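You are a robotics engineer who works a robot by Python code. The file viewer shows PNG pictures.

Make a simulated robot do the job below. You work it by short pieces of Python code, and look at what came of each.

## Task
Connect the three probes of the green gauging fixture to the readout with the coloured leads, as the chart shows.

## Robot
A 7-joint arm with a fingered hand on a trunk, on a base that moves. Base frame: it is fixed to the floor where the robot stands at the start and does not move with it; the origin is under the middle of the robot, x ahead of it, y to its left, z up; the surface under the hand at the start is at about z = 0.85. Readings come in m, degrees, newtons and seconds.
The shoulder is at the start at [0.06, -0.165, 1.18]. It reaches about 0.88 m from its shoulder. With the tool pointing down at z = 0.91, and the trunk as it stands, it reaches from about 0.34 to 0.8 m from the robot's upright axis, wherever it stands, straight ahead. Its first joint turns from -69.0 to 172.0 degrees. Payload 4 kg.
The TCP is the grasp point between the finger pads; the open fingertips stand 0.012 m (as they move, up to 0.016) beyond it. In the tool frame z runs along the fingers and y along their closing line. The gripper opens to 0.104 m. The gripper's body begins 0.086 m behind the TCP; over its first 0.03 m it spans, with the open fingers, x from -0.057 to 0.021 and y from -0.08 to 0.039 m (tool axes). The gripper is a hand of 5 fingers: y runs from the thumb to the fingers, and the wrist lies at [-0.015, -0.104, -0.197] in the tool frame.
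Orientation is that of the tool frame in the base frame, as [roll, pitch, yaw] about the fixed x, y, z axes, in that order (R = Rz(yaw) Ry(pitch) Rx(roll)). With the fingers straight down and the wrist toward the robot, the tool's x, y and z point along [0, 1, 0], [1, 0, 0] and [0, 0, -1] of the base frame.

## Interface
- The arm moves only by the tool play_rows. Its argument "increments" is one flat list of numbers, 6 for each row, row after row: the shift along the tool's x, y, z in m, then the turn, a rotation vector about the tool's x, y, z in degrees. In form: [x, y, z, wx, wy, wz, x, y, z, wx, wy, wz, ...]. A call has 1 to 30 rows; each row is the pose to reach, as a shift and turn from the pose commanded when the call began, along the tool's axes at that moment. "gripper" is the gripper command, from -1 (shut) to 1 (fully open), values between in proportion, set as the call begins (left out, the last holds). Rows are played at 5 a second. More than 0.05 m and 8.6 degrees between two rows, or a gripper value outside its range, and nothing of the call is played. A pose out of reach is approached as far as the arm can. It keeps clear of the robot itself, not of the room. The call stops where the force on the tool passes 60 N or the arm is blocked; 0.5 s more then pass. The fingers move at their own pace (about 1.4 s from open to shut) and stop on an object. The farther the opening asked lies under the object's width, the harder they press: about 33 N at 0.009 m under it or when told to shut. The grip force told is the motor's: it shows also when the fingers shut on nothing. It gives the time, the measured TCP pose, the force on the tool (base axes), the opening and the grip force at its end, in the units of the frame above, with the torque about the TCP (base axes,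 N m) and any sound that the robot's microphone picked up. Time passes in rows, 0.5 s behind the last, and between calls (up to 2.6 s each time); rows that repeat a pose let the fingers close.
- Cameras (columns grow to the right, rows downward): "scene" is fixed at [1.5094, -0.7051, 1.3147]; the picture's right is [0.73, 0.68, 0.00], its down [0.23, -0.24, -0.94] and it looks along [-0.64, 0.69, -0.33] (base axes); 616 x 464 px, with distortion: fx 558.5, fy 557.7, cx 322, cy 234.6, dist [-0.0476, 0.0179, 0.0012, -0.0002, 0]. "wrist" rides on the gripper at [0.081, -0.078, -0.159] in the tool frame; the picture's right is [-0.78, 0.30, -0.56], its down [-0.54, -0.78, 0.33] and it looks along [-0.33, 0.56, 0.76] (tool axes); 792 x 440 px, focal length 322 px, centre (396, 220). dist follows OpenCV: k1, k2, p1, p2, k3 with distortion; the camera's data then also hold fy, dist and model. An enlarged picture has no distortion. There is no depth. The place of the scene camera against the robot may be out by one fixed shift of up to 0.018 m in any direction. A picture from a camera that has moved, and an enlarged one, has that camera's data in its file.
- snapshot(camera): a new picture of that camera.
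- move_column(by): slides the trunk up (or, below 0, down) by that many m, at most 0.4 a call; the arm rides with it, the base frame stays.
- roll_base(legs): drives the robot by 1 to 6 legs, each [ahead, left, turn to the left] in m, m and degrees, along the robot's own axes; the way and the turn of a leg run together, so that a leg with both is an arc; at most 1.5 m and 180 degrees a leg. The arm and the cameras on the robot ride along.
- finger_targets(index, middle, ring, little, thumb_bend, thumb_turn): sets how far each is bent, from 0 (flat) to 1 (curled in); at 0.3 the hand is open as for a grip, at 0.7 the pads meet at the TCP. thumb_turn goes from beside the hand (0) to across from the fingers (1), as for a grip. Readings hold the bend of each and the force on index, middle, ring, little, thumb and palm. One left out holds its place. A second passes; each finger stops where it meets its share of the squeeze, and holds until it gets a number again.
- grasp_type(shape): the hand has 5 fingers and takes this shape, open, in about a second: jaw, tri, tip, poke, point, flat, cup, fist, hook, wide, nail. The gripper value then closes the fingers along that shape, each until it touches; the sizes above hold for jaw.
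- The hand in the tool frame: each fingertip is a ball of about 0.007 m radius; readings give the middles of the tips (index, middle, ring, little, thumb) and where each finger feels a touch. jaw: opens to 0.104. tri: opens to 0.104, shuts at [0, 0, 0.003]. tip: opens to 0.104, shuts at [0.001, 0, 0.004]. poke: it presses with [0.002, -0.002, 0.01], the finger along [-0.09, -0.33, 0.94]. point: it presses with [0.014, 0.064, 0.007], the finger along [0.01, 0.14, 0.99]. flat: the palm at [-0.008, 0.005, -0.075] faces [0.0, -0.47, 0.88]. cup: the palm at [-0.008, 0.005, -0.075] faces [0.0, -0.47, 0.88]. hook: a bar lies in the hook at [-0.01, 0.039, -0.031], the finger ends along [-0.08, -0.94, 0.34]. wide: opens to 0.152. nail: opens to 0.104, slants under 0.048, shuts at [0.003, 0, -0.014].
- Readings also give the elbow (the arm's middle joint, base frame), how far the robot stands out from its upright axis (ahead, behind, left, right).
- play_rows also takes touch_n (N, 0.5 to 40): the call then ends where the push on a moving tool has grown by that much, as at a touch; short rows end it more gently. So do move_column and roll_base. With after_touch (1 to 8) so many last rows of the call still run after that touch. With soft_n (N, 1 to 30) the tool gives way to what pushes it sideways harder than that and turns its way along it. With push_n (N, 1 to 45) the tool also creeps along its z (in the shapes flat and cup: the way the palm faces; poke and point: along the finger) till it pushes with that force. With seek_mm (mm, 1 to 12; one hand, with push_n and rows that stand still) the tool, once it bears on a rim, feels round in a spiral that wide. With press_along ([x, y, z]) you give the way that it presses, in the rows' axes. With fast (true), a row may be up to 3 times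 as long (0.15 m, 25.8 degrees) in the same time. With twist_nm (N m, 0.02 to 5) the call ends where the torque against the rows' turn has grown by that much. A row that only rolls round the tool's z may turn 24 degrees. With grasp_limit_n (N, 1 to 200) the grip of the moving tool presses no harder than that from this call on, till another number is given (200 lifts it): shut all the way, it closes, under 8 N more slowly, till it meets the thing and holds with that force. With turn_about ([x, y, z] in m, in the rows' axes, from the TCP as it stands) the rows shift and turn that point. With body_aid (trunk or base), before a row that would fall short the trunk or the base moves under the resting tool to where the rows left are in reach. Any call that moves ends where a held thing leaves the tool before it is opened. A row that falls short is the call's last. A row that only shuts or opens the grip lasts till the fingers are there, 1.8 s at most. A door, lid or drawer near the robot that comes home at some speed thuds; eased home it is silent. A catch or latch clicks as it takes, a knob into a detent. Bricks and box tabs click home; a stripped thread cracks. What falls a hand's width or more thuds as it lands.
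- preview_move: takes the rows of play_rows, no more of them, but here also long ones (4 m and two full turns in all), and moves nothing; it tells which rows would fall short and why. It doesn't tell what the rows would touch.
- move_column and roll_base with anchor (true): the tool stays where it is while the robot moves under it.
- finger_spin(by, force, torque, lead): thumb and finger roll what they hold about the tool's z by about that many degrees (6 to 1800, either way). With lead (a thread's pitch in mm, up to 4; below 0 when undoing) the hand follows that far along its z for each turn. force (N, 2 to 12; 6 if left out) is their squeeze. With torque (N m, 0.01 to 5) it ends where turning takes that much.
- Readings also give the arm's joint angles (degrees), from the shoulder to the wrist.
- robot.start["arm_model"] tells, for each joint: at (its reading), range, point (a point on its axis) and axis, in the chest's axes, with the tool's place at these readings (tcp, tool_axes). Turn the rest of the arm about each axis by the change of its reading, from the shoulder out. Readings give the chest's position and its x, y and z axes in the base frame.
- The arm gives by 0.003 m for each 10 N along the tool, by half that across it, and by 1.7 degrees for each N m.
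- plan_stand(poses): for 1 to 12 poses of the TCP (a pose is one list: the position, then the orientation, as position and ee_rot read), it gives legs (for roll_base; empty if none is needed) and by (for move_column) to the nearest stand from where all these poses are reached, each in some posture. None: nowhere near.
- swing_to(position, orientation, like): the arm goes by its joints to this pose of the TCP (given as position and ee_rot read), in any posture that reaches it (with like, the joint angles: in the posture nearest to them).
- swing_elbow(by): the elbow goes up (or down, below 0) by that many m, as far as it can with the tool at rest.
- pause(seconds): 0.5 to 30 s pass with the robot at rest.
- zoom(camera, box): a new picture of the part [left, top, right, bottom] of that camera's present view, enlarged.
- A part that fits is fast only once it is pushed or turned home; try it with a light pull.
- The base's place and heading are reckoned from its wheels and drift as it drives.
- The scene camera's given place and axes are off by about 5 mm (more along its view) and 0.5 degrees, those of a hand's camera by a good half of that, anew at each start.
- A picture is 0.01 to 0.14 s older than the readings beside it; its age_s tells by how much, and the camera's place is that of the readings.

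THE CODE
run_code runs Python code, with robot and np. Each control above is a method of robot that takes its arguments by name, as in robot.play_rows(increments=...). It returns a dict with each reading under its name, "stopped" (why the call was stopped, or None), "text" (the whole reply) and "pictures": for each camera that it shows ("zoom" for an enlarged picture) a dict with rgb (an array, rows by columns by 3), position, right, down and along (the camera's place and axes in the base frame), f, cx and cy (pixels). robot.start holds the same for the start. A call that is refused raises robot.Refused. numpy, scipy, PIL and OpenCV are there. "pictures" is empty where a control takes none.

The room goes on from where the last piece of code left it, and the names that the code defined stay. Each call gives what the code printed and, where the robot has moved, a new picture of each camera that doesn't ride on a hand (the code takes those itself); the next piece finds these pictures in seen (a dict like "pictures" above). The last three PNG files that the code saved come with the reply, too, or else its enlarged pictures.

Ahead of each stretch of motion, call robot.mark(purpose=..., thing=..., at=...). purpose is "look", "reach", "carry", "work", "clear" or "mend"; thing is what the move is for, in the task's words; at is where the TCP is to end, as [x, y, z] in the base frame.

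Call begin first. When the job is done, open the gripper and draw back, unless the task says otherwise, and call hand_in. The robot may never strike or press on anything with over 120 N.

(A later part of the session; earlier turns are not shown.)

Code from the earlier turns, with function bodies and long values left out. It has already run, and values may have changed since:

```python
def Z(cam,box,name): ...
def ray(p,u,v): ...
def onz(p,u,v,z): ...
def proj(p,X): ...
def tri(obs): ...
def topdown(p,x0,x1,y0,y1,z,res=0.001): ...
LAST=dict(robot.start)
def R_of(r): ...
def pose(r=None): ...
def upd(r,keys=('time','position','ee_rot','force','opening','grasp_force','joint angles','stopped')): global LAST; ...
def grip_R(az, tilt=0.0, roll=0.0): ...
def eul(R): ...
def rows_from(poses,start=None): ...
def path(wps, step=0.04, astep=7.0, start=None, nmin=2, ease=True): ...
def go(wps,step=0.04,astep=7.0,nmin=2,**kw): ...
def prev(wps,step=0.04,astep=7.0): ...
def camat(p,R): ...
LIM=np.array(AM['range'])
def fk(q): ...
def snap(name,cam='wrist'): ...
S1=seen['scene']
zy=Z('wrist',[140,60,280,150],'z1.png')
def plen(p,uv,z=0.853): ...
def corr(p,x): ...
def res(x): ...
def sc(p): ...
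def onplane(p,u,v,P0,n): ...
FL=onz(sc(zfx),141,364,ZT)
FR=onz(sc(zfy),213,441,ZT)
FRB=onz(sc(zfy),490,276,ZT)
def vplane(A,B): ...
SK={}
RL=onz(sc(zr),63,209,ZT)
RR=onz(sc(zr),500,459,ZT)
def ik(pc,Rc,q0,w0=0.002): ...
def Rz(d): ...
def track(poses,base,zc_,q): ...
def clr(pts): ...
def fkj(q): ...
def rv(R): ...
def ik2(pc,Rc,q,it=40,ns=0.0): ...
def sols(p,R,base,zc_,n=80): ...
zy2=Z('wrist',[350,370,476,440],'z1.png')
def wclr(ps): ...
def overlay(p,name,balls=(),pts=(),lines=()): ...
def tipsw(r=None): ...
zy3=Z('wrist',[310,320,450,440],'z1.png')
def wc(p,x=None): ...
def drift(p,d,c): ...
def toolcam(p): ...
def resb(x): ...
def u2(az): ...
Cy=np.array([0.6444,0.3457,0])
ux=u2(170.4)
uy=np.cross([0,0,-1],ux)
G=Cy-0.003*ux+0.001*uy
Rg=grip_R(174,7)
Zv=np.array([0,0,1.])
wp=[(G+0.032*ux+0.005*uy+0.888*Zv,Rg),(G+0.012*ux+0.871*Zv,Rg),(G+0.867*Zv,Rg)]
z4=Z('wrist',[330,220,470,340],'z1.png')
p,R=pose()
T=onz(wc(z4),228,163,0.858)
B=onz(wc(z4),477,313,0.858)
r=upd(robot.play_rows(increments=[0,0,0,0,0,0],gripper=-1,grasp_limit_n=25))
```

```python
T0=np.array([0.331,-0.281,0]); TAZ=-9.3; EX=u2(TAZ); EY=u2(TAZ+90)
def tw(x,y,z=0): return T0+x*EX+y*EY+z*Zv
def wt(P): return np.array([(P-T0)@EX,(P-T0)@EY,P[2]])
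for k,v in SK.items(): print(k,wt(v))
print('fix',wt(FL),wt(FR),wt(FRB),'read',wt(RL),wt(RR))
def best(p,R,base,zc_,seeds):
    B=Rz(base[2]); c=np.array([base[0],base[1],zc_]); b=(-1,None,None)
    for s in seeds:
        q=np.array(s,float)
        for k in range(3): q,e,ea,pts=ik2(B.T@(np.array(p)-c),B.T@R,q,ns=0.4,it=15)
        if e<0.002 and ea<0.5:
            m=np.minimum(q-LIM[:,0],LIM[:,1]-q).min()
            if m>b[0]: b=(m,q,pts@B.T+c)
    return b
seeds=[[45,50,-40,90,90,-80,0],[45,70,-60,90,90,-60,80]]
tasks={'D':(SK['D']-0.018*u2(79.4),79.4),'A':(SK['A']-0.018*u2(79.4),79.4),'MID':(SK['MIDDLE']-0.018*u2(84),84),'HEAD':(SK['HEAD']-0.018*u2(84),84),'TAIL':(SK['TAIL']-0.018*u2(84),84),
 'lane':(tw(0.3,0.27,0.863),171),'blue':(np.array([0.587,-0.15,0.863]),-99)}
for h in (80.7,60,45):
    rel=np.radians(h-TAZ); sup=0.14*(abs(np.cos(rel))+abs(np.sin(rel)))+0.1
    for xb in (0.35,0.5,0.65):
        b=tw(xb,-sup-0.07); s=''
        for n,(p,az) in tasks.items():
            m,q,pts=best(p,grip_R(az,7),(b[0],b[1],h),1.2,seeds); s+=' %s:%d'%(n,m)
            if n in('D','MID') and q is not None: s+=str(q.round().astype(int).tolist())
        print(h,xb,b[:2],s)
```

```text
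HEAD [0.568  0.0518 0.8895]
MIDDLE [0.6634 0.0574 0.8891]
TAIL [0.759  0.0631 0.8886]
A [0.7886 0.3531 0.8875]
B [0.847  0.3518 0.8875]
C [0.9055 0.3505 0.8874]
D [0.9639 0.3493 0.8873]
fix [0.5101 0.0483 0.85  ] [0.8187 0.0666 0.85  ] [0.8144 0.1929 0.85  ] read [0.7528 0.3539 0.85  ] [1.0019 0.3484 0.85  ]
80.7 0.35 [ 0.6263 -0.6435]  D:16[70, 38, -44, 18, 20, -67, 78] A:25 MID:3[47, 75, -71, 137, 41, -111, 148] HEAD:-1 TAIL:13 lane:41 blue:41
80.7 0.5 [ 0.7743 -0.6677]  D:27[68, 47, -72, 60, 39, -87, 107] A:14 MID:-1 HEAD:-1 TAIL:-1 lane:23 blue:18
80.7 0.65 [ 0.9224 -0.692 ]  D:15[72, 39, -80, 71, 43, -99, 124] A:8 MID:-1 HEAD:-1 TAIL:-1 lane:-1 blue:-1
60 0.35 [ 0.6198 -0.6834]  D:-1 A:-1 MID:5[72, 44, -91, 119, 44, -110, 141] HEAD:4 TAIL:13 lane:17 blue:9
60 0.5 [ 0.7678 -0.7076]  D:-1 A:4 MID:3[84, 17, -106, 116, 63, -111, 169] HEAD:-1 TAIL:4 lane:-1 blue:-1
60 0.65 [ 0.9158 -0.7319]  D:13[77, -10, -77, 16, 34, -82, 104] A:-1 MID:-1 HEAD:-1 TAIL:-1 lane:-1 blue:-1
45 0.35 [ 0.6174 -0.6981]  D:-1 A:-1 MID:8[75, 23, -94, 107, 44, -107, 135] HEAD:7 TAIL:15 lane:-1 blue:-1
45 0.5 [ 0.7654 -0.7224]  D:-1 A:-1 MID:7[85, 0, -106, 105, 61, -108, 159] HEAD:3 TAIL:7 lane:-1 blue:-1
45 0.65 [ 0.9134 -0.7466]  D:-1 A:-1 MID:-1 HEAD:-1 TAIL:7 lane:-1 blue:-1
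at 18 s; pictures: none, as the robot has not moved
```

```python
import time
t0=time.time()
seeds=[[45,50,-40,90,60,-80,60],[55,50,-60,90,50,-80,110]]
for h in (95,80.7,65):
  rel=np.radians(h-TAZ); sup=0.14*(abs(np.cos(rel))+abs(np.sin(rel)))+0.1
  for zz in (1.3,1.4):
    for xb,gap in ((0.3,0.07),(0.42,0.07),(0.54,0.07),(0.35,0.17),(0.5,0.2)):
        b=tw(xb,-sup-gap); s=''
        for n,(p,az) in tasks.items():
            m,q,pts=best(p,grip_R(az,7),(b[0],b[1],h),zz,seeds); s+=' %s:%d'%(n,m)
            if n in('MID',) and q is not None: s+=str(q.round().astype(int).tolist())
        print(h,zz,xb,gap,s)
print(time.time()-t0)
```

```text
95 1.3 0.3 0.07  D:-1 A:38 MID:13[0, 90, -47, 124, 34, -83, 158] HEAD:10 TAIL:20 lane:51 blue:61
95 1.3 0.42 0.07  D:23 A:30 MID:5[15, 68, -54, 129, 30, -109, 159] HEAD:-1 TAIL:16 lane:48 blue:45
95 1.3 0.54 0.07  D:35 A:20 MID:-1 HEAD:-1 TAIL:1 lane:28 blue:24
95 1.3 0.35 0.17  D:-1 A:-1 MID:19[28, 73, -58, 111, 36, -95, 145] HEAD:6 TAIL:33 lane:49 blue:41
95 1.3 0.5 0.2  D:-1 A:-1 MID:3[43, 50, -68, 105, 35, -112, 152] HEAD:0 TAIL:13 lane:-1 blue:-1
95 1.4 0.3 0.07  D:-1 A:-1 MID:26[-20, 66, -25, 109, 17, -84, 146] HEAD:16 TAIL:19 lane:58 blue:53
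95 1.4 0.42 0.07  D:-1 A:33 MID:12[-3, 53, -41, 113, 11, -102, 149] HEAD:3 TAIL:26 lane:41 blue:36
95 1.4 0.54 0.07  D:25 A:33 MID:2[-7, 18, -26, 109, -21, -113, 125] HEAD:4 TAIL:9 lane:20 blue:-1
95 1.4 0.35 0.17  D:-1 A:-1 MID:26[14, 60, -49, 97, 23, -89, 142] HEAD:13 TAIL:36 lane:38 blue:-1
95 1.4 0.5 0.2  D:-1 A:-1 MID:10[25, 39, -52, 91, 15, -104, 142] HEAD:3 TAIL:20 lane:-1 blue:-1
80.7 1.3 0.3 0.07  D:-1 A:38 MID:19[21, 74, -59, 124, 27, -95, 144] HEAD:1 TAIL:28 lane:50 blue:46
80.7 1.3 0.42 0.07  D:25 A:27 MID:-1 HEAD:-1 TAIL:15 lane:33 blue:29
80.7 1.3 0.54 0.07  D:32 A:18 MID:-1 HEAD:-1 TAIL:-1 lane:12 blue:6
80.7 1.3 0.35 0.17  D:-1 A:-1 MID:12[38, 57, -65, 110, 29, -103, 138] HEAD:1 TAIL:25 lane:33 blue:24
80.7 1.3 0.5 0.2  D:-1 A:-1 MID:0[49, 35, -76, 102, 31, -115, 148] HEAD:-1 TAIL:8 lane:-1 blue:-1
80.7 1.4 0.3 0.07  D:-1 A:-1 MID:26[6, 61, -50, 109, 13, -88, 141] HEAD:12 TAIL:39 lane:44 blue:39
80.7 1.4 0.42 0.07  D:-1 A:31 MID:10[-5, 32, -33, 112, -11, -105, 123] HEAD:7 TAIL:22 lane:27 blue:21
80.7 1.4 0.54 0.07  D:24 A:33 MID:7[-7, 7, -32, 107, -35, -108, 113] HEAD:8 TAIL:8 lane:2 blue:-1
80.7 1.4 0.35 0.17  D:-1 A:-1 MID:21[23, 47, -55, 96, 14, -94, 133] HEAD:10 TAIL:33 lane:23 blue:-1
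80.7 1.4 0.5 0.2  D:-1 A:-1 MID:8[18, 18, -41, 88, -10, -106, 121] HEAD:5 TAIL:17 lane:-1 blue:-1
65 1.3 0.3 0.07  D:-1 A:-1 MID:13[40, 52, -68, 112, 22, -101, 129] HEAD:1 TAIL:26 lane:28 blue:21
65 1.3 0.42 0.07  D:-1 A:-1 MID:-1 HEAD:-1 TAIL:10 lane:10 blue:0
65 1.3 0.54 0.07  D:-1 A:-1 MID:-1 HEAD:1 TAIL:-1 lane:-1 blue:-1
65 1.3 0.35 0.17  D:-1 A:-1 MID:12[51, 35, -74, 94, 25, -102, 127] HEAD:4 TAIL:22 lane:-1 blue:-1
65 1.3 0.5 0.2  D:-1 A:-1 MID:4[54, 14, -79, 85, 26, -111, 137] HEAD:0 TAIL:10 lane:-1 blue:-1
65 1.4 0.3 0.07  D:-1 A:-1 MID:23[25, 43, -59, 98, 9, -91, 125] HEAD:13 TAIL:36 lane:21 blue:9
65 1.4 0.42 0.07  D:-1 A:-1 MID:12[10, 20, -44, 100, -15, -102, 113] HEAD:9 TAIL:21 lane:-1 blue:-1
65 1.4 0.54 0.07  D:-1 A:-1 MID:8[5, 1, -45, 94, -32, -106, 111] HEAD:7 TAIL:11 lane:-1 blue:-1
65 1.4 0.35 0.17  D:-1 A:-1 MID:23[37, 27, -64, 80, 10, -92, 122] HEAD:15 TAIL:33 lane:-1 blue:-1
65 1.4 0.5 0.2  D:-1 A:-1 MID:15[31, 3, -53, 70, -10, -100, 118] HEAD:12 TAIL:21 lane:-1 blue:-1
8.766314268112183
at 18 s; pictures: none, as the robot has not moved
```

```python
def track2(poses,base,zc_,q,ns=0.15):
    out=[]; B=Rz(base[2]); c=np.array([base[0],base[1],zc_])
    for p,R in poses:
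        q,e,ea,pts=ik2(B.T@(p-c),B.T@R,q,ns=ns,it=15); out.append((q,e,ea,pts@B.T+c))
    return out
q=np.array(LAST['joint angles']); p,R=pose()
for az,ti,ro in [(174,7,0),(140,30,-20),(120,45,-30),(100,30,-45),(90,60,-30),(110,20,-50)]:
    Rc=grip_R(az,ti,ro)
    b=best((0.6,0.33,1.67),Rc,(0.12,0.535,0),1.3,[q,[90,40,-30,90,90,-80,-30]])
    print(az,ti,ro,Rc[:,2].round(2),b[0],None if b[1] is None else b[1].round())
for az,ti,ro in [(120,45,30),(100,30,45),(90,60,30),(110,20,50),(90,20,40)]:
    Rc=grip_R(az,ti,ro)
    b=best((0.6,0.33,1.67),Rc,(0.12,0.535,0),1.3,[q,[90,40,-30,90,90,-80,-30]])
    print(az,ti,ro,Rc[:,2].round(2),b[0],None if b[1] is None else b[1].round())
```

```text
174 7 0 [-0.12  0.01 -0.99] -1 None
140 30 -20 [-0.19  0.55 -0.81] -1 None
120 45 -30 [-0.05  0.79 -0.61] 19.477536794325218 [117.  40. -33.  50. 112. -96.  16.]
100 30 -45 [ 0.52  0.6  -0.61] 37.57567855468653 [114.  52. -36.  84.  90. -77.  29.]
90 60 -30 [ 0.25  0.87 -0.43] 38.589727180031005 [108.  51. -30.  79. 100. -76.  47.]
110 20 -50 [ 0.56  0.57 -0.6 ] 39.49018769418301 [111.  51. -33.  84.  91. -76.  20.]
120 45 30 [-0.66  0.44 -0.61] -1 None
100 30 45 [-0.69  0.39 -0.61] -1 None
90 60 30 [-0.25  0.87 -0.43] -1 None
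110 20 50 [-0.79  0.08 -0.6 ] -1 None
90 20 40 [-0.6   0.34 -0.72] -1 None
at 18 s; pictures: none, as the robot has not moved
```

```python
p,R=pose()
wp=[(p+0.016*ux+0.008*Zv,R),((0.612,0.357,0.895),R),((0.585,0.372,0.96),R),((0.56,0.372,1.08),grip_R(165,10,-6))]
ps=path(wp,0.025); print(wclr(ps)); pr=prev(wp,0.025)
if 'every row' in pr['text']:
    robot.mark(purpose='carry',thing='yellow lead',at=[0.56,0.372,1.08])
    r=go(wp,0.025,gripper=-1,grasp_limit_n=200); print(r['text'])
    W6=snap('w6.png'); z6=Z('wrist',[330,220,470,340],'z1.png')
```

```text
[0.062, 0.061, 0.063, 0.07, 0.083, 0.096, 0.109, 0.124, 0.141, 0.159, 0.173, 0.18]
12 every row is in reach
fingertips at the last pose, as now bent (base frame): [[0.553, 0.386, 1.077], [0.57, 0.38, 1.075], [0.589, 0.352, 1.129], [0.6, 0.347, 1.133], [0.555, 0.36, 1.074]]
{'time': 19.8, 'position': [0.6192, 0.3541, 0.8847], 'ee_rot': [179.9, -7.0, 174.1], 'force': [0.6, 0.4, 0.6], 'opening': 0.0, 'grasp_force': 22.2, 'joint angles': [41.0, 46.2, -33.2, 90.8, 92.1, -89.6, -53.1], 'stopped': 'stopped in row 4: the held thing left the tool; the commanded pose is now the measured one'}
time: 19.8
position: [0.6192, 0.3541, 0.8847]
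ee_rot: [179.9, -7.0, 174.1]
force: [0.6, 0.4, 0.6]
ft_torque: [-0.03, -0.05, -0.01]
opening: 0.0
grasp_force: 22.2
shape: tri
bend: [0.7, 0.7, 0.96, 0.96, 0.7, 1.0]
finger forces: [0.1, 0.1, 0.0, 0.0, 0.0, 0.1]
fingertips: [[0.009, 0.0047, 0.004], [-0.0086, 0.0064, 0.0043], [-0.0253, -0.0073, -0.0557], [-0.0354, -0.0088, -0.0617], [0.001, -0.0032, 0.002]]
joint angles: [41.0, 46.2, -33.2, 90.8, 92.1, -89.6, -53.1]
elbow: [0.3514, 0.1394, 1.0086]
joints allow a turn about the tool's z of: [200.0, -130.0]
trunk travel left (down, up): [-0.676, 0.234]
robot x, y, heading: [0.117, 0.539, 0.2]
stands out: [0.579, 0.24, 0.24, 0.485]
chest position: [0.1212, 0.5343, 1.1808]
chest axes: [[1.0, 0.0071, -0.0031], [-0.0071, 1.0, 0.0031], [0.0031, -0.0031, 1.0]]
stopped in row 4: the held thing left the tool; the commanded pose is now the measured one
at 20 s; pictures: scene, w6.png, z1.png
```

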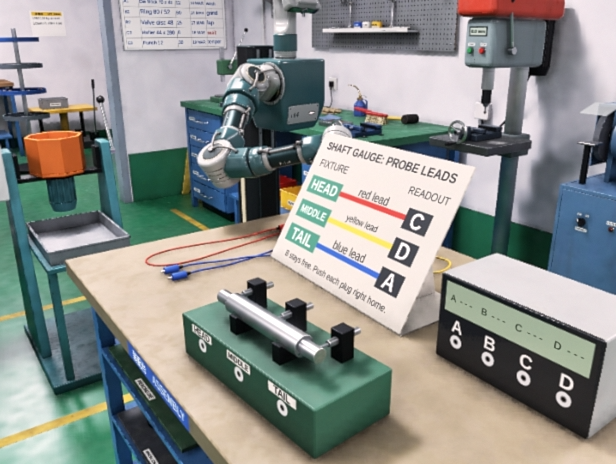

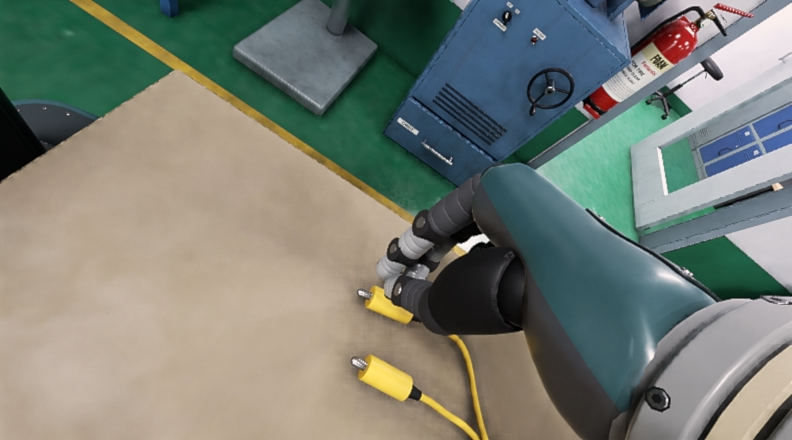

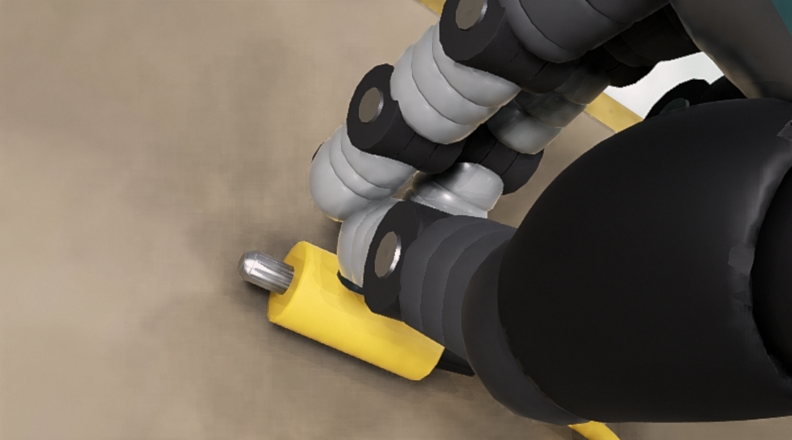

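```python
robot.mark(purpose='mend',thing='yellow lead plug',at=[0.625,0.35,0.88])
r=upd(robot.grasp_type(shape='nail')); print(r['fingertips'],r['bend'])
W7=snap('w7.png'); z7=Z('wrist',[320,250,460,400],'z1.png')
```

```text
{'time': 20.6, 'position': [0.6189, 0.3537, 0.8847], 'ee_rot': [179.9, -6.9, 174.0], 'force': [-0.8, 0.3, -0.1], 'opening': 0.0943, 'grasp_force': 0.0, 'joint angles': [40.9, 46.3, -33.2, 90.8, 92.1, -89.6, -53.1], 'stopped': None}
[[0.002, 0.0532, 0.0039], [-0.0094, -0.0052, -0.0443], [-0.0247, -0.0071, -0.0563], [-0.0362, -0.0084, -0.0622], [-0.0005, -0.0544, 0.0028]] [0.34, 0.92, 0.95, 0.96, 0.34, 0.99]
at 21 s; pictures: scene, w7.png, z1.png
```

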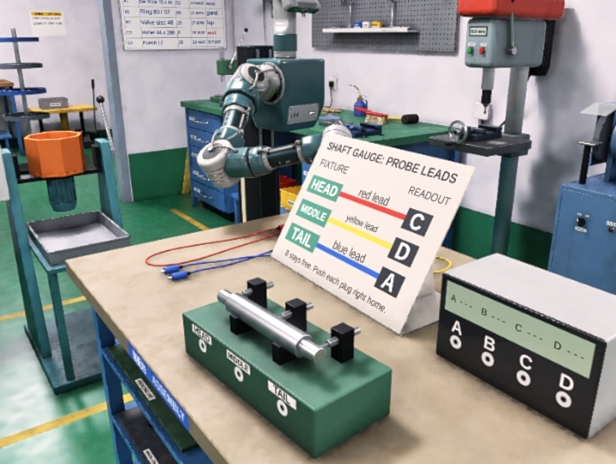

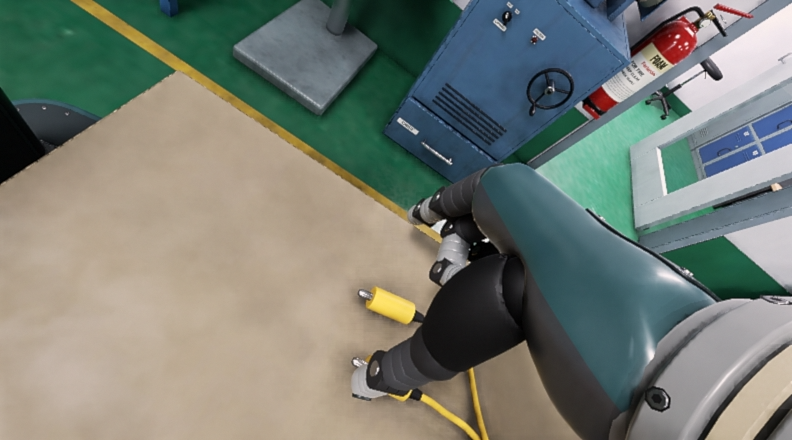

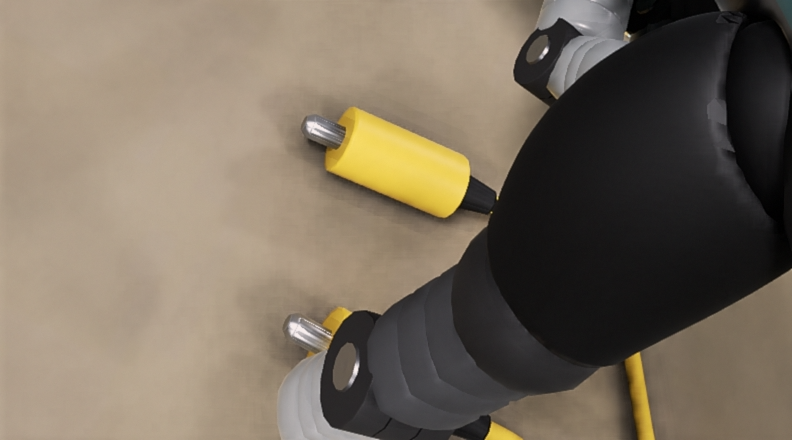

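```python
ZP=0.8573
def plug(z,t,b,h=None):
    h=h or ZP
    T=onz(wc(z),*t,h);B=onz(wc(z),*b,h); az=np.degrees(np.arctan2(*(T-B)[[1,0]])); print('plug',(T+B)/2,'len',round(np.linalg.norm(T-B),4),'az',round(az,1)); return (T+B)/2,az
Cy,azy=plug(z7,(306,123),(492,202))
ux=u2(azy); uy=np.cross([0,0,-1],ux); Rg=grip_R(azy,5)
G=Cy-0.007*ux; G[2]=0
wp=[(G+0.004*ux+0.879*Zv,Rg)]
print(G,wclr(path(wp,0.012)),wclr([(G+0.85*Zv,Rg)]))
robot.mark(purpose='mend',thing='yellow lead plug',at=list(G+0.879*Zv))
r=go(wp,0.006,nmin=6,gripper=-0.5); print(r['fingertips'],r['bend'])
z8=Z('wrist',[330,210,470,340],'z1.png')
```

```text
plug [0.6287 0.3498 0.8573] len 0.0489 az 177.9
[0.6357 0.3495 0.    ] [0.061, 0.06, 0.06, 0.059] [0.074]
{'time': 23.1, 'position': [0.6312, 0.3506, 0.8782], 'ee_rot': [-179.9, -4.9, 178.0], 'force': [-1.1, 0.2, 1.2], 'opening': 0.0273, 'grasp_force': 0.0, 'joint angles': [42.7, 44.8, -34.1, 87.3, 91.5, -90.9, -59.2], 'stopped': None}
[[0.0029, 0.0182, -0.0144], [-0.0076, -0.003, -0.0466], [-0.0247, -0.0071, -0.0563], [-0.0362, -0.0084, -0.0622], [0.0017, -0.0219, -0.0155]] [0.72, 0.93, 0.95, 0.96, 0.5, 1.0]
at 23 s; pictures: scene, z1.png
```

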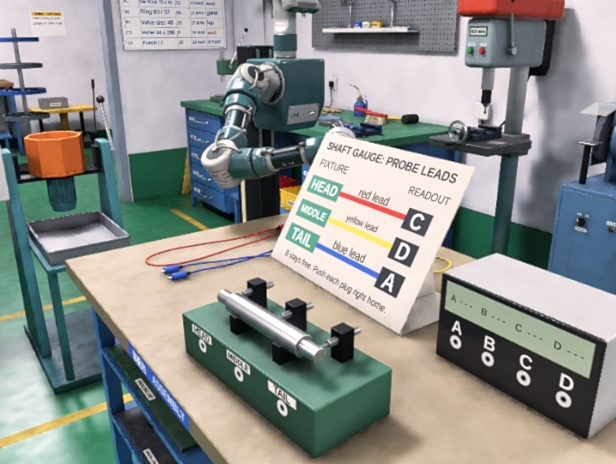

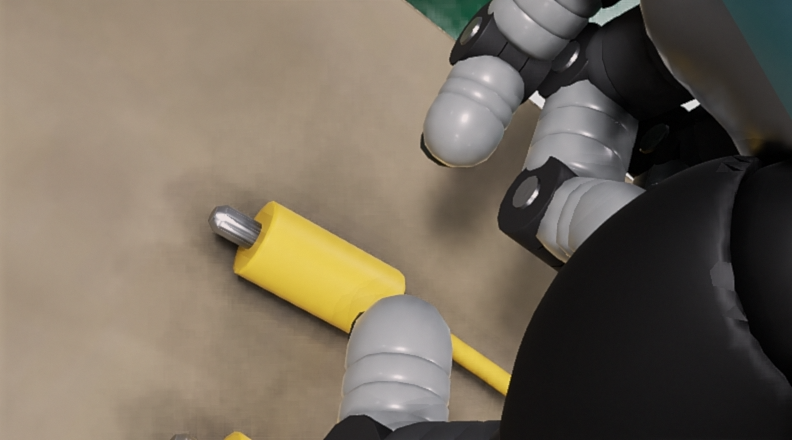

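```python
ft=np.array(LAST['fingertips']); MIDT=(ft[0]+ft[4])/2
G=Cy-0.006*ux; Gt=G-Rg@MIDT; print(Gt); Gxy=Gt*[1,1,0]
robot.mark(purpose='mend',thing='yellow lead plug',at=list(Gt))
r=go([(Gxy+0.861*Zv,Rg),(Gxy+0.848*Zv,Rg),(Gxy+0.837*Zv,Rg)],0.004,touch_n=3); print(r['text'])
z9=Z('wrist',[330,210,470,340],'z1.png')
```

```text
[0.6358 0.3514 0.8422]
{'time': 25.6, 'position': [0.6373, 0.3513, 0.853], 'ee_rot': [-179.8, -4.9, 178.0], 'force': [-0.3, 0.3, 1.3], 'opening': 0.0267, 'grasp_force': 0.1, 'joint angles': [41.5, 43.3, -35.0, 84.3, 89.8, -89.1, -62.1], 'stopped': "stopped in row 10: the force on the tool changed by as much as was asked; the commanded pose now lies on the row's line, as far along as the tool got"}
time: 25.6
position: [0.6373, 0.3513, 0.853]
ee_rot: [-179.8, -4.9, 178.0]
force: [-0.3, 0.3, 1.3]
ft_torque: [-0.08, -0.02, 0.02]
opening: 0.0267
grasp_force: 0.1
shape: nail
bend: [0.71, 0.93, 0.95, 0.96, 0.5, 1.0]
finger forces: [0.1, 0.0, 0.0, 0.0, 1.0, 0.0]
fingertips: [[0.0028, 0.0194, -0.0144], [-0.0076, -0.003, -0.0466], [-0.0242, -0.007, -0.055], [-0.0359, -0.008, -0.0609], [0.0023, -0.0217, -0.015]]
touch: [-, -, -, -, [-0.0005, -0.0444, -0.0104]]
joint angles: [41.5, 43.3, -35.0, 84.3, 89.8, -89.1, -62.1]
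elbow: [0.3627, 0.1512, 1.0008]
joints allow a turn about the tool's z of: [210.0, -120.0]
trunk travel left (down, up): [-0.676, 0.234]
robot x, y, heading: [0.117, 0.539, 0.2]
stands out: [0.595, 0.24, 0.24, 0.471]
chest position: [0.1203, 0.5346, 1.1808]
chest axes: [[1.0, 0.007, -0.0024], [-0.007, 1.0, 0.0029], [0.0024, -0.0028, 1.0]]
stopped in row 10: the force on the tool changed by as much as was asked; the commanded pose now lies on the row's line, as far along as the tool got
at 26 s; pictures: scene, z1.png
```

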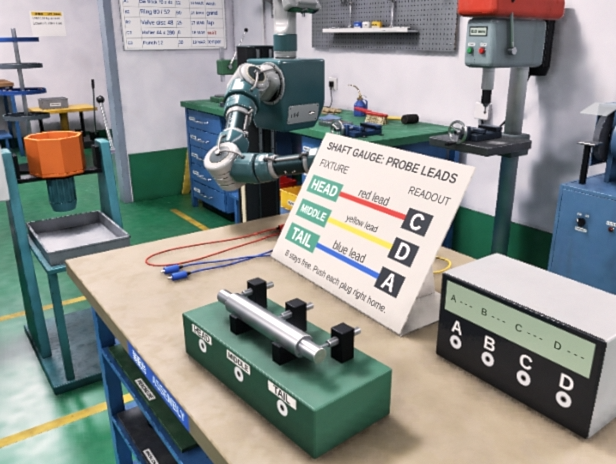

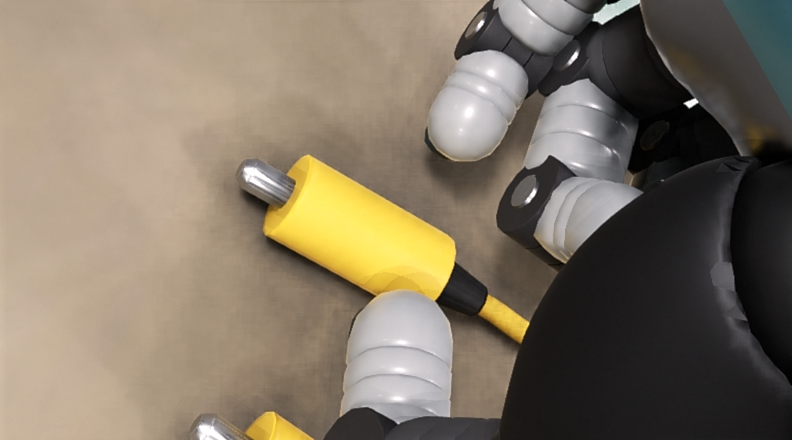

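```python
def intool(z,u,v,x):
    o,d=ray(wc(toolcam(z)),u,v); return o+d*(x-o[0])/d[0]
print('index DIP',intool(z9,482,25,0.011),'middle DIP',intool(z9,528,192,0.0005))
W9=snap('w9.png'); z9b=Z('wrist',[300,150,560,440],'z2.png')
plug(z9,(242,169),(482,305))
print(onz(wc(z9),197,425,ZP))
```

```text
index DIP [ 0.011   0.0318 -0.0254] middle DIP [ 0.0005  0.0018 -0.0359]
plug [0.6299 0.3491 0.8573] len 0.0494 az 177.5
[0.6132 0.311  0.8573]
at 26 s; pictures: w9.png, z2.png
```

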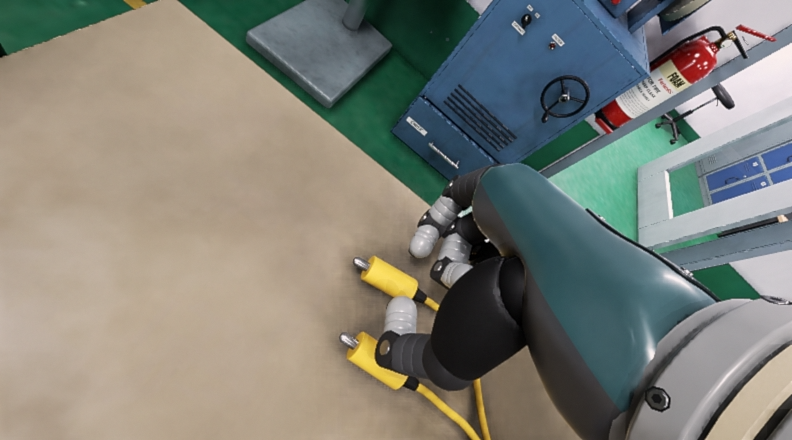

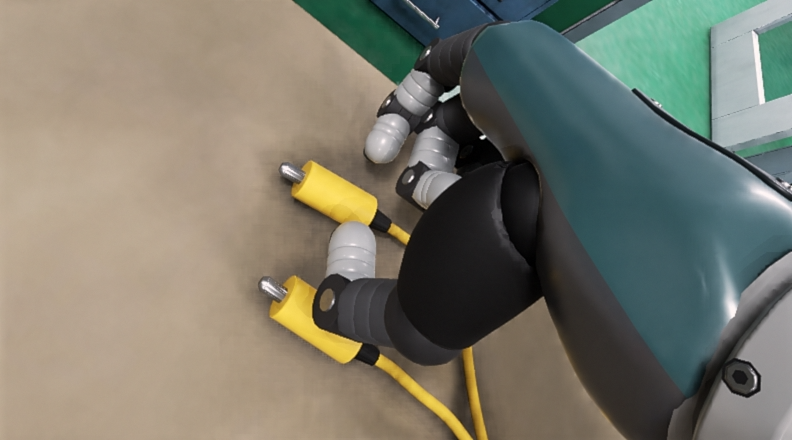

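```python
ux=u2(177.5); Gxy=np.array([0.637,0.350,0]); Rg=grip_R(177.5,5)
robot.mark(purpose='mend',thing='yellow lead plug',at=[0.637,0.350,0.843])
r=go([(Gxy+0.006*ux+0.858*Zv,Rg),(Gxy+0.036*ux+0.857*Zv,Rg),(Gxy+0.040*ux+0.847*Zv,Rg)],0.01)
r=go([(Gxy+0.036*ux+0.8455*Zv,Rg),(Gxy+0.002*ux+0.8455*Zv,Rg),(Gxy+0.8445*Zv,Rg),(Gxy+0.839*Zv,Rg)],0.004,touch_n=3); print(r['text'])
W10=snap('w9.png'); z10=Z('wrist',[330,210,470,340],'z1.png')
```

```text
{'time': 27.4, 'position': [0.5956, 0.3525, 0.8466], 'ee_rot': [179.8, -5.2, 177.3], 'force': [-0.1, -0.2, -0.4], 'opening': 0.027, 'grasp_force': 0.0, 'joint angles': [34.5, 48.0, -32.8, 93.7, 91.2, -85.9, -58.6], 'stopped': None}
{'time': 30.8, 'position': [0.6373, 0.3482, 0.8435], 'ee_rot': [180.0, -4.9, 177.3], 'force': [-0.4, -0.5, 2.3], 'opening': 0.0256, 'grasp_force': 0.0, 'joint angles': [40.5, 43.1, -34.7, 83.4, 89.2, -88.1, -62.8], 'stopped': "stopped in row 14: the force on the tool changed by as much as was asked; the commanded pose now lies on the row's line, as far along as the tool got"}
time: 30.8
position: [0.6373, 0.3482, 0.8435]
ee_rot: [180.0, -4.9, 177.3]
force: [-0.4, -0.5, 2.3]
ft_torque: [0.01, 0.0, 0.0]
opening: 0.0256
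grasp_force: 0.0
shape: nail
bend: [0.71, 0.93, 0.95, 0.96, 0.5, 1.0]
finger forces: [0.8, 0.0, 0.0, 0.0, 0.8, 0.0]
fingertips: [[0.0028, 0.0194, -0.0144], [-0.0076, -0.003, -0.0466], [-0.0242, -0.007, -0.055], [-0.0359, -0.008, -0.0609], [0.0023, -0.0217, -0.015]]
touch: [[0.0049, 0.0167, -0.0061], -, -, -, [-0.0021, -0.0207, -0.0081]]
joint angles: [40.5, 43.1, -34.7, 83.4, 89.2, -88.1, -62.8]
elbow: [0.3549, 0.1492, 0.9981]
joints allow a turn about the tool's z of: [140.0, -120.0]
trunk travel left (down, up): [-0.676, 0.234]
robot x, y, heading: [0.117, 0.539, 0.2]
stands out: [0.594, 0.24, 0.24, 0.47]
chest position: [0.1202, 0.5345, 1.1808]
chest axes: [[1.0, 0.007, -0.0023], [-0.007, 1.0, 0.0029], [0.0023, -0.0029, 1.0]]
stopped in row 14: the force on the tool changed by as much as was asked; the commanded pose now lies on the row's line, as far along as the tool got
at 31 s; pictures: scene, w9.png, z1.png
```

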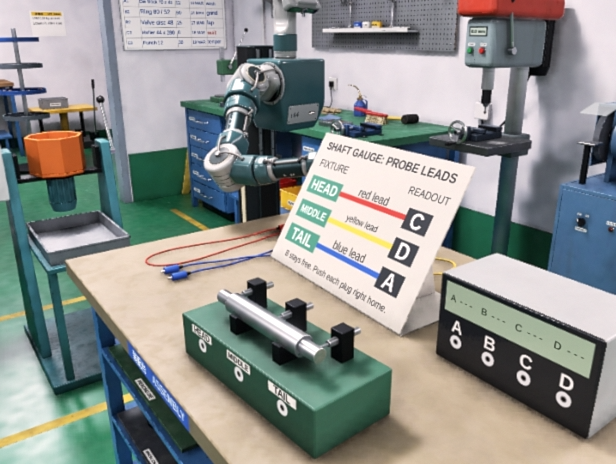

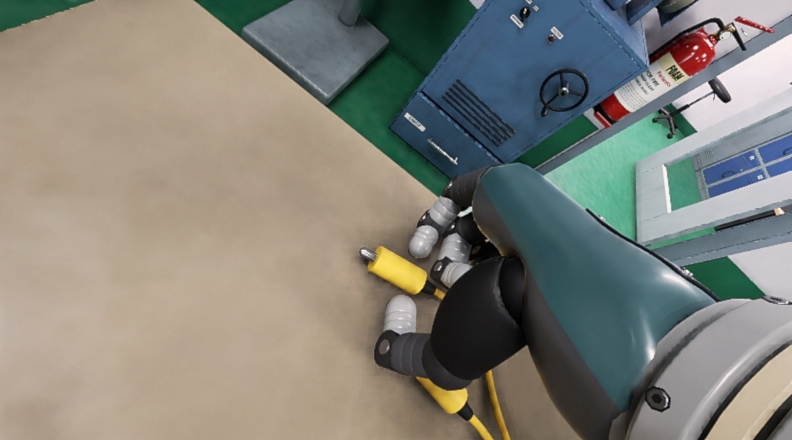

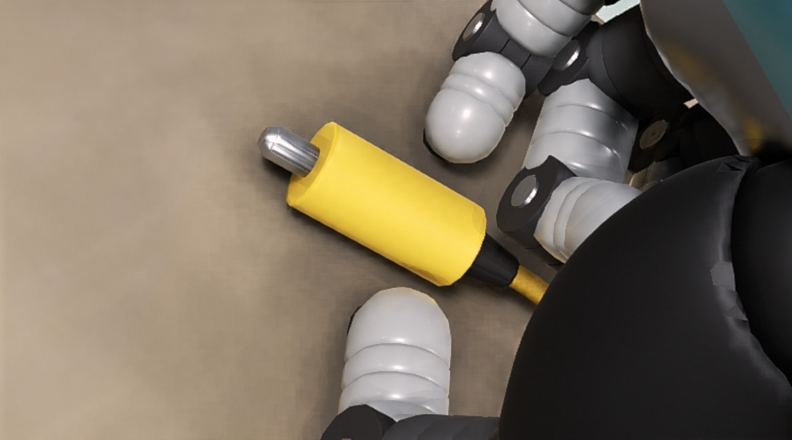

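```python
c_,az_=plug(z10,(264,138),(511,278)); p,R=pose(); print(R.T@(c_-p))
K2=('time','position','ee_rot','force','opening','grasp_force','finger forces','fingertips','touch','stopped')
r=upd(robot.play_rows(increments=[0]*6*3,gripper=-1,grasp_limit_n=5,push_n=3),K2)
z11=Z('wrist',[330,210,470,340],'z1.png')
```

```text
plug [0.6295 0.3493 0.8573] len 0.0493 az 177.2
[ 0.009   0.0007 -0.0131]
{'time': 32.1, 'position': [0.6374, 0.3489, 0.8424], 'ee_rot': [180.0, -4.9, 177.3], 'force': [-0.2, 0.1, 0.8], 'opening': 0.0119, 'grasp_force': 4.8, 'finger forces': [5.7, 0.0, 0.0, 0.1, 4.0, 0.0], 'fingertips': [[0.0045, 0.0125, -0.014], [-0.008, -0.0035, -0.0498], [-0.0254, -0.0075, -0.0575], [-0.036, -0.0072, -0.0636], [0.0033, -0.014, -0.0167]], 'touch': [[0.0038, 0.0091, -0.0122], None, None, None, [0.0031, -0.0081, -0.0159]], 'stopped': None}
at 32 s; pictures: scene, z1.png
```

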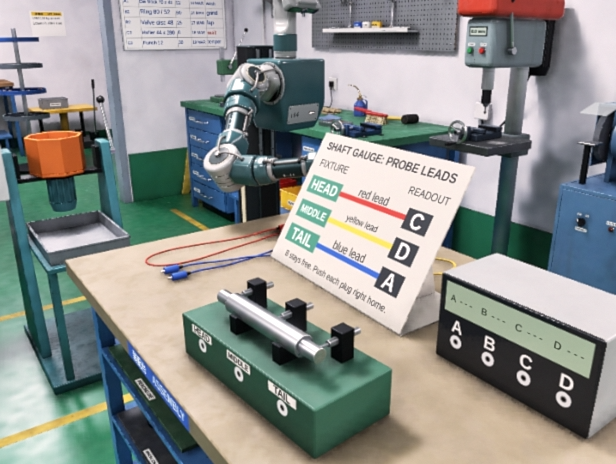

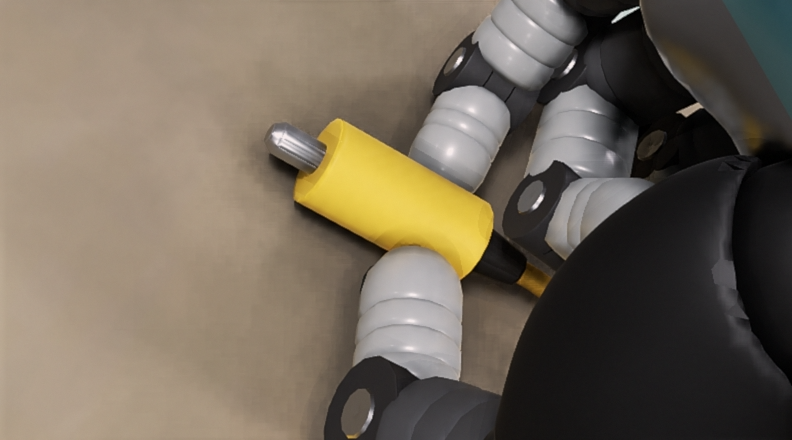

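```python
r=upd(robot.play_rows(increments=[0]*6*3,grasp_limit_n=18),K2)
z12=Z('wrist',[330,210,470,340],'z1.png')
```

```text
{'time': 33.3, 'position': [0.6369, 0.3485, 0.8427], 'ee_rot': [179.9, -4.9, 177.3], 'force': [-0.3, 0.0, 2.4], 'opening': 0.0083, 'grasp_force': 18.0, 'finger forces': [18.2, 0.0, 0.1, 0.0, 16.4, 0.0], 'fingertips': [[0.0036, 0.0103, -0.0139], [-0.0078, -0.0022, -0.0575], [-0.0253, -0.0065, -0.0649], [-0.0373, -0.0057, -0.0707], [0.002, -0.0144, -0.0149]], 'touch': [[0.003, 0.0064, -0.0126], None, None, None, [0.0037, -0.0087, -0.0151]], 'stopped': None}
at 33 s; pictures: scene, z1.png
```

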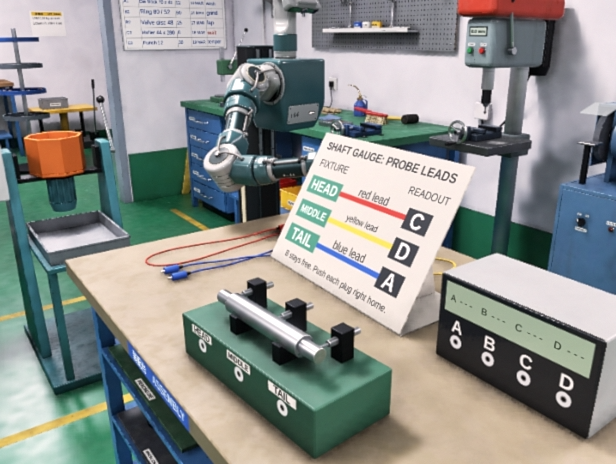

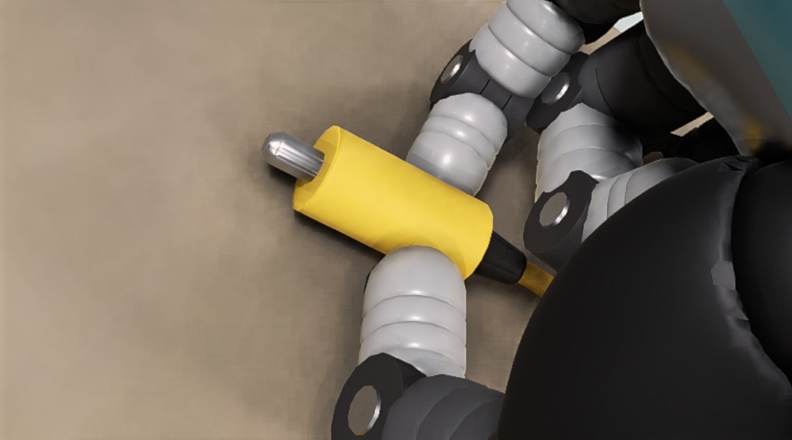

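```python
p,R=pose()
ps=[(p+0.005*Zv,R),(p+0.012*Zv,R)]
ps+=path([((0.615,0.357,0.885),R),((0.585,0.372,0.96),R),((0.565,0.372,1.06),grip_R(170,8,-4))],0.022,start=ps[-1])
print(wclr(ps))
robot.mark(purpose='carry',thing='yellow lead',at=[0.565,0.372,1.06])
r=upd(robot.play_rows(increments=rows_from(ps)),K2)
W13=snap('w9.png'); z13=Z('wrist',[330,210,470,340],'z1.png')
```

```text
[0.073, 0.07, 0.069, 0.068, 0.067, 0.07, 0.078, 0.088, 0.099, 0.109, 0.121, 0.134, 0.149, 0.16, 0.165]
{'time': 36.7, 'position': [0.5641, 0.3733, 1.0589], 'ee_rot': [176.1, -8.3, 170.9], 'force': [0.4, 0.6, 0.0], 'opening': 0.0079, 'grasp_force': 17.9, 'finger forces': [15.9, 0.0, 0.0, 0.0, 15.8, 0.0], 'fingertips': [[0.0036, 0.0103, -0.0139], [-0.0079, -0.002, -0.0592], [-0.0248, -0.0055, -0.0649], [-0.0372, -0.0056, -0.0717], [0.0023, -0.0134, -0.0143]], 'touch': [[0.004, 0.0055, -0.0145], None, None, None, [0.0033, -0.0087, -0.0149]], 'stopped': None}
at 37 s; pictures: scene, w9.png, z1.png
```

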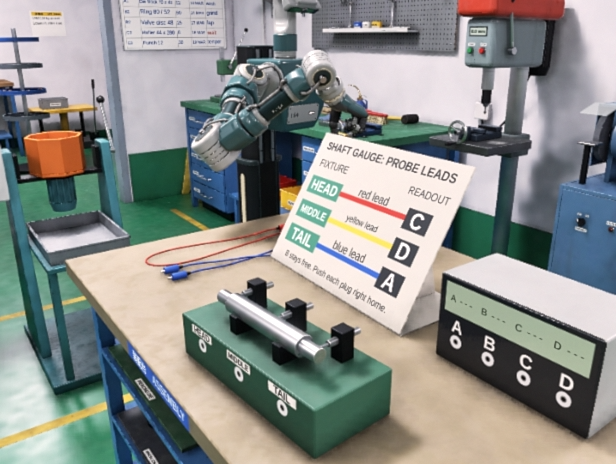

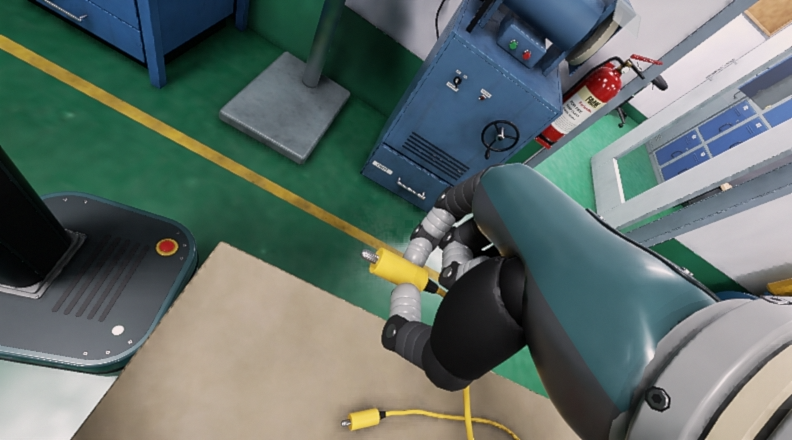

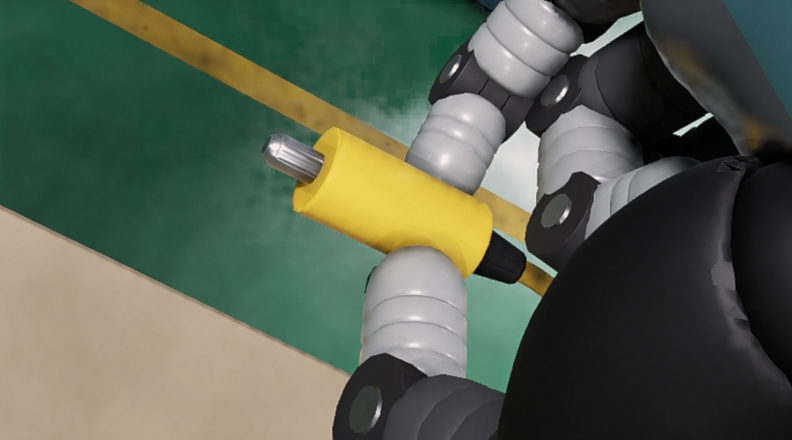

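```python
print(onz(wc(W13),362,420,ZP))
Rc=grip_R(90,60,-30)
wp=[((0.56,0.36,1.3),grip_R(135,30,-18)),((0.565,0.335,1.57),Rc)]
pr=prev(wp,0.035)
if 'every row' in pr['text']:
    robot.mark(purpose='carry',thing='yellow lead',at=[0.565,0.335,1.69])
    r=go(wp,0.035)
    if not r['stopped']: r=upd(robot.move_column(by=0.12),K2); print(r['chest position'],r['joint angles'])
    z14=Z('wrist',[330,210,470,340],'z1.png')
```

```text
[0.6357 0.3101 0.8573]
17 every row is in reach
fingertips at the last pose, as now bent (base frame): [[0.566, 0.325, 1.583], [0.548, 0.281, 1.589], [0.552, 0.267, 1.577], [0.556, 0.256, 1.571], [0.546, 0.324, 1.571]]
{'time': 41.0, 'position': [0.563, 0.336, 1.57], 'ee_rot': [130.7, -48.3, 131.2], 'force': [-0.3, -0.2, -0.8], 'opening': 0.0076, 'grasp_force': 17.9, 'joint angles': [108.9, 48.4, -23.1, 82.4, 94.9, -83.5, 52.4], 'stopped': None}
{'time': 43.1, 'position': [0.5621, 0.3353, 1.6895], 'ee_rot': [130.7, -48.5, 130.8], 'force': [-0.5, 0.6, 0.8], 'opening': 0.0076, 'grasp_force': 18.0, 'finger forces': [16.1, 0.1, 0.1, 0.1, 16.4, 0.1], 'fingertips': [[0.0036, 0.0103, -0.0139], [-0.0079, -0.002, -0.0592], [-0.0249, -0.0038, -0.0663], [-0.0372, -0.0056, -0.0717], [0.0033, -0.0136, -0.0142]], 'touch': [[0.0027, 0.006, -0.0137], None, None, None, [0.0034, -0.0087, -0.0155]], 'stopped': None}
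[0.1196, 0.5339, 1.3017] [110.1, 48.8, -24.7, 82.1, 95.2, -82.9, 52.7]
at 43 s; pictures: scene, z1.png
```

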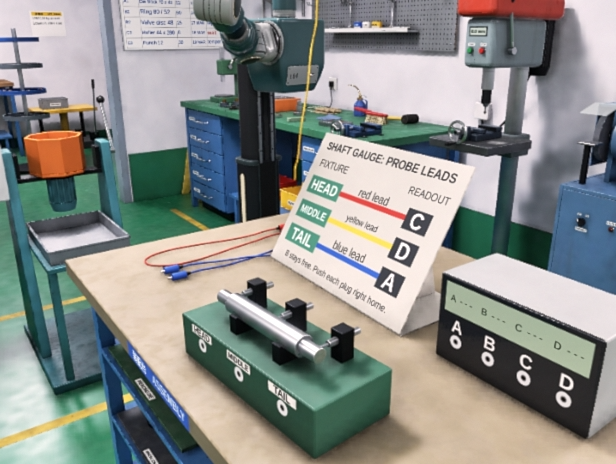

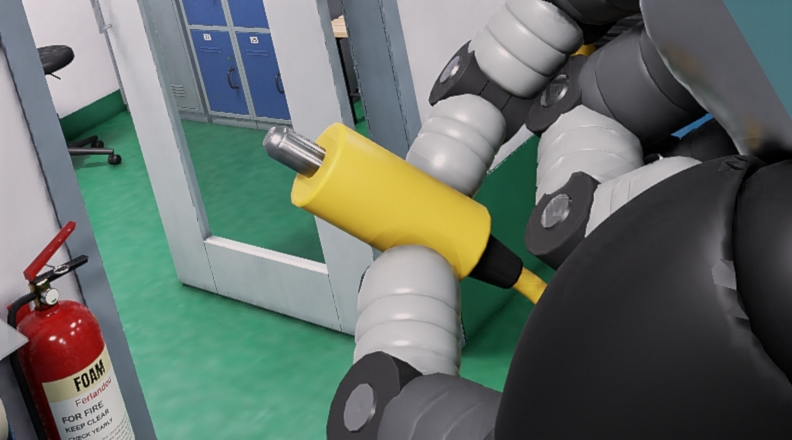

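```python
zs=Z('scene',[240,130,360,250],'z1.png')
print(proj(sc(zs),[[0.56,0.31,z] for z in (0.85,0.9,0.95,1.0,1.1)]))
print(LAST['robot x, y, heading'],LAST['stands out'],LAST['elbow'],wt(np.array([0.117,0.539,0])),wt(pose()[0]))
```

```text
[[401.2047 352.3065]
 [400.9295 282.9359]
 [400.6479 211.9498]
 [400.3597 139.2912]
 [399.7623 -11.2856]]
[0.117, 0.539, 0.2] [0.483, 0.24, 0.24, 0.495] [0.3878, 0.1248, 1.3989] [-0.3437  0.7746  0.    ] [0.1285 0.6455 1.6895]
at 46 s; pictures: z1.png
```

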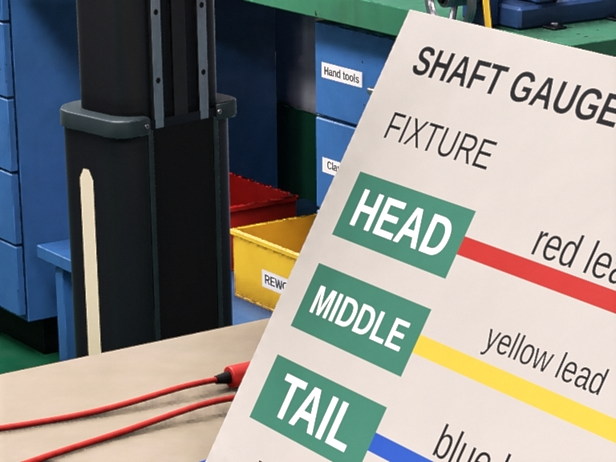

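```python
zc1=Z('scene',[0,120,220,464],'z1.png')
S=sc(S1)
for n,uv,z in [('plate near',(57,393),0.0),('plate right',(104,378),0.0),('plate back',(22,335),0),('tray',(131,237),0.55),('tray',(131,237),0.65),('tray',(131,237),0.7),('leg',(110,440),0.0)]: print(n,onz(S,*uv,z))
ze=Z('scene',[140,340,330,464],'z2.png')
```

```text
plate near [-0.507  -0.0921  0.    ]
plate right [-0.4677  0.0859  0.    ]
plate back [-1.0878 -0.0126  0.    ]
tray [-0.5026  0.3022  0.55  ]
tray [-0.2397  0.1684  0.65  ]
tray [-0.1082  0.1015  0.7   ]
leg [-0.0971 -0.081   0.    ]
at 49 s; pictures: z1.png, z2.png
```

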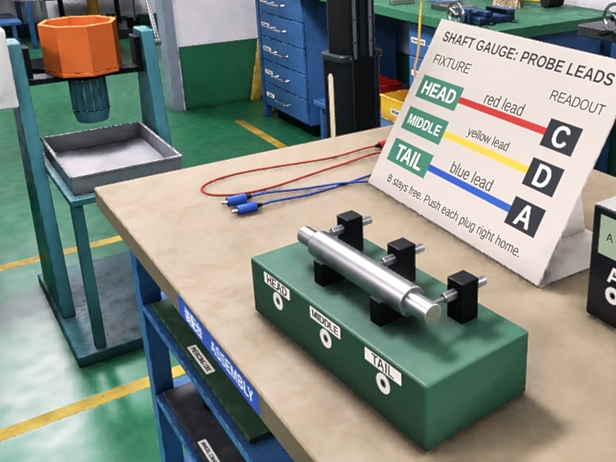

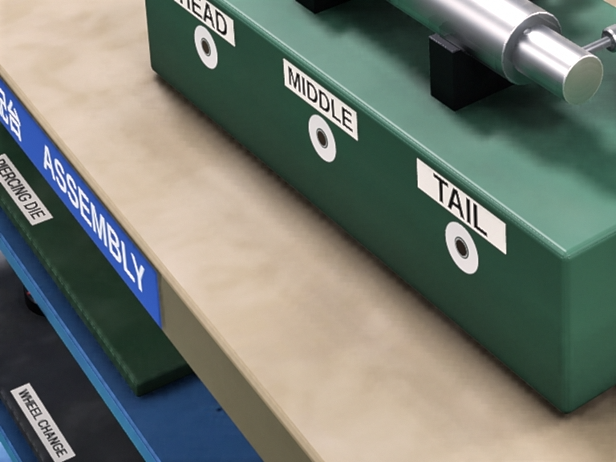

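```python
print([wt(onz(sc(ze),*uv,0.85)) for uv in [(158,272),(318,458),(0,78)]], wt(onz(S,93,312,0.78)))
def basepose(): 
    b=LAST['robot x, y, heading']; w_=wt(np.array([b[0],b[1],0])); return np.array([w_[0],w_[1],b[2]-TAZ])
b=basepose(); B=Rz(b[2])[:2,:2]
l1=B.T@(np.array([-0.40,0.04])-b[:2]); th=90-b[2]; rc=B.T@np.array([0.40,0.0])
legs=[[l1[0],l1[1],0],[np.radians(th)*rc[1],-np.radians(th)*rc[0],th]]
e=np.array([0,0.04])+Rz(th)[:2,:2]@np.array([-0.40,0]); d=np.array([0.15,-0.32])-e
legs.append([d[1],-d[0],0]); legs=[[float(v) for v in l] for l in legs]; print(legs)
robot.mark(purpose='carry',thing='yellow lead',at=[float(v) for v in tw(0.355,0.125,1.69)])
r=upd(robot.roll_base(legs=legs),K2); print(basepose(),wt(pose()[0]))
z15=Z('wrist',[330,210,470,340],'z1.png')
```

```text
[array([ 0.6528, -0.0152,  0.85  ]), array([ 0.7824, -0.0151,  0.85  ]), array([ 0.4701, -0.012 ,  0.85  ])] [0.1331 0.0078 0.78  ]
[[-0.1767759743021818, -0.7152715372764857, 0.0], [-0.09275609746264743, -0.5542885818011687, 80.5], [0.034514240614892555, -0.216019042344271, 0.0]]
{'time': 60.3, 'position': [0.7175, -0.2266, 1.6896], 'ee_rot': [130.7, -48.4, -150.6], 'force': [0.1, -0.1, 0.7], 'opening': 0.0074, 'grasp_force': 18.0, 'finger forces': [15.9, 0.1, 0.1, 0.1, 16.1, 0.0], 'fingertips': [[0.0038, 0.0101, -0.0139], [-0.0079, -0.002, -0.0592], [-0.0249, -0.0038, -0.0663], [-0.0372, -0.0056, -0.0717], [0.0033, -0.0136, -0.0142]], 'touch': [[0.0028, 0.0072, -0.0144], None, None, None, [0.0028, -0.0083, -0.015]], 'stopped': None}
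[ 0.1511 -0.3214 88.3   ] [0.3726 0.1161 1.6896]
at 60 s; pictures: scene, z1.png
```

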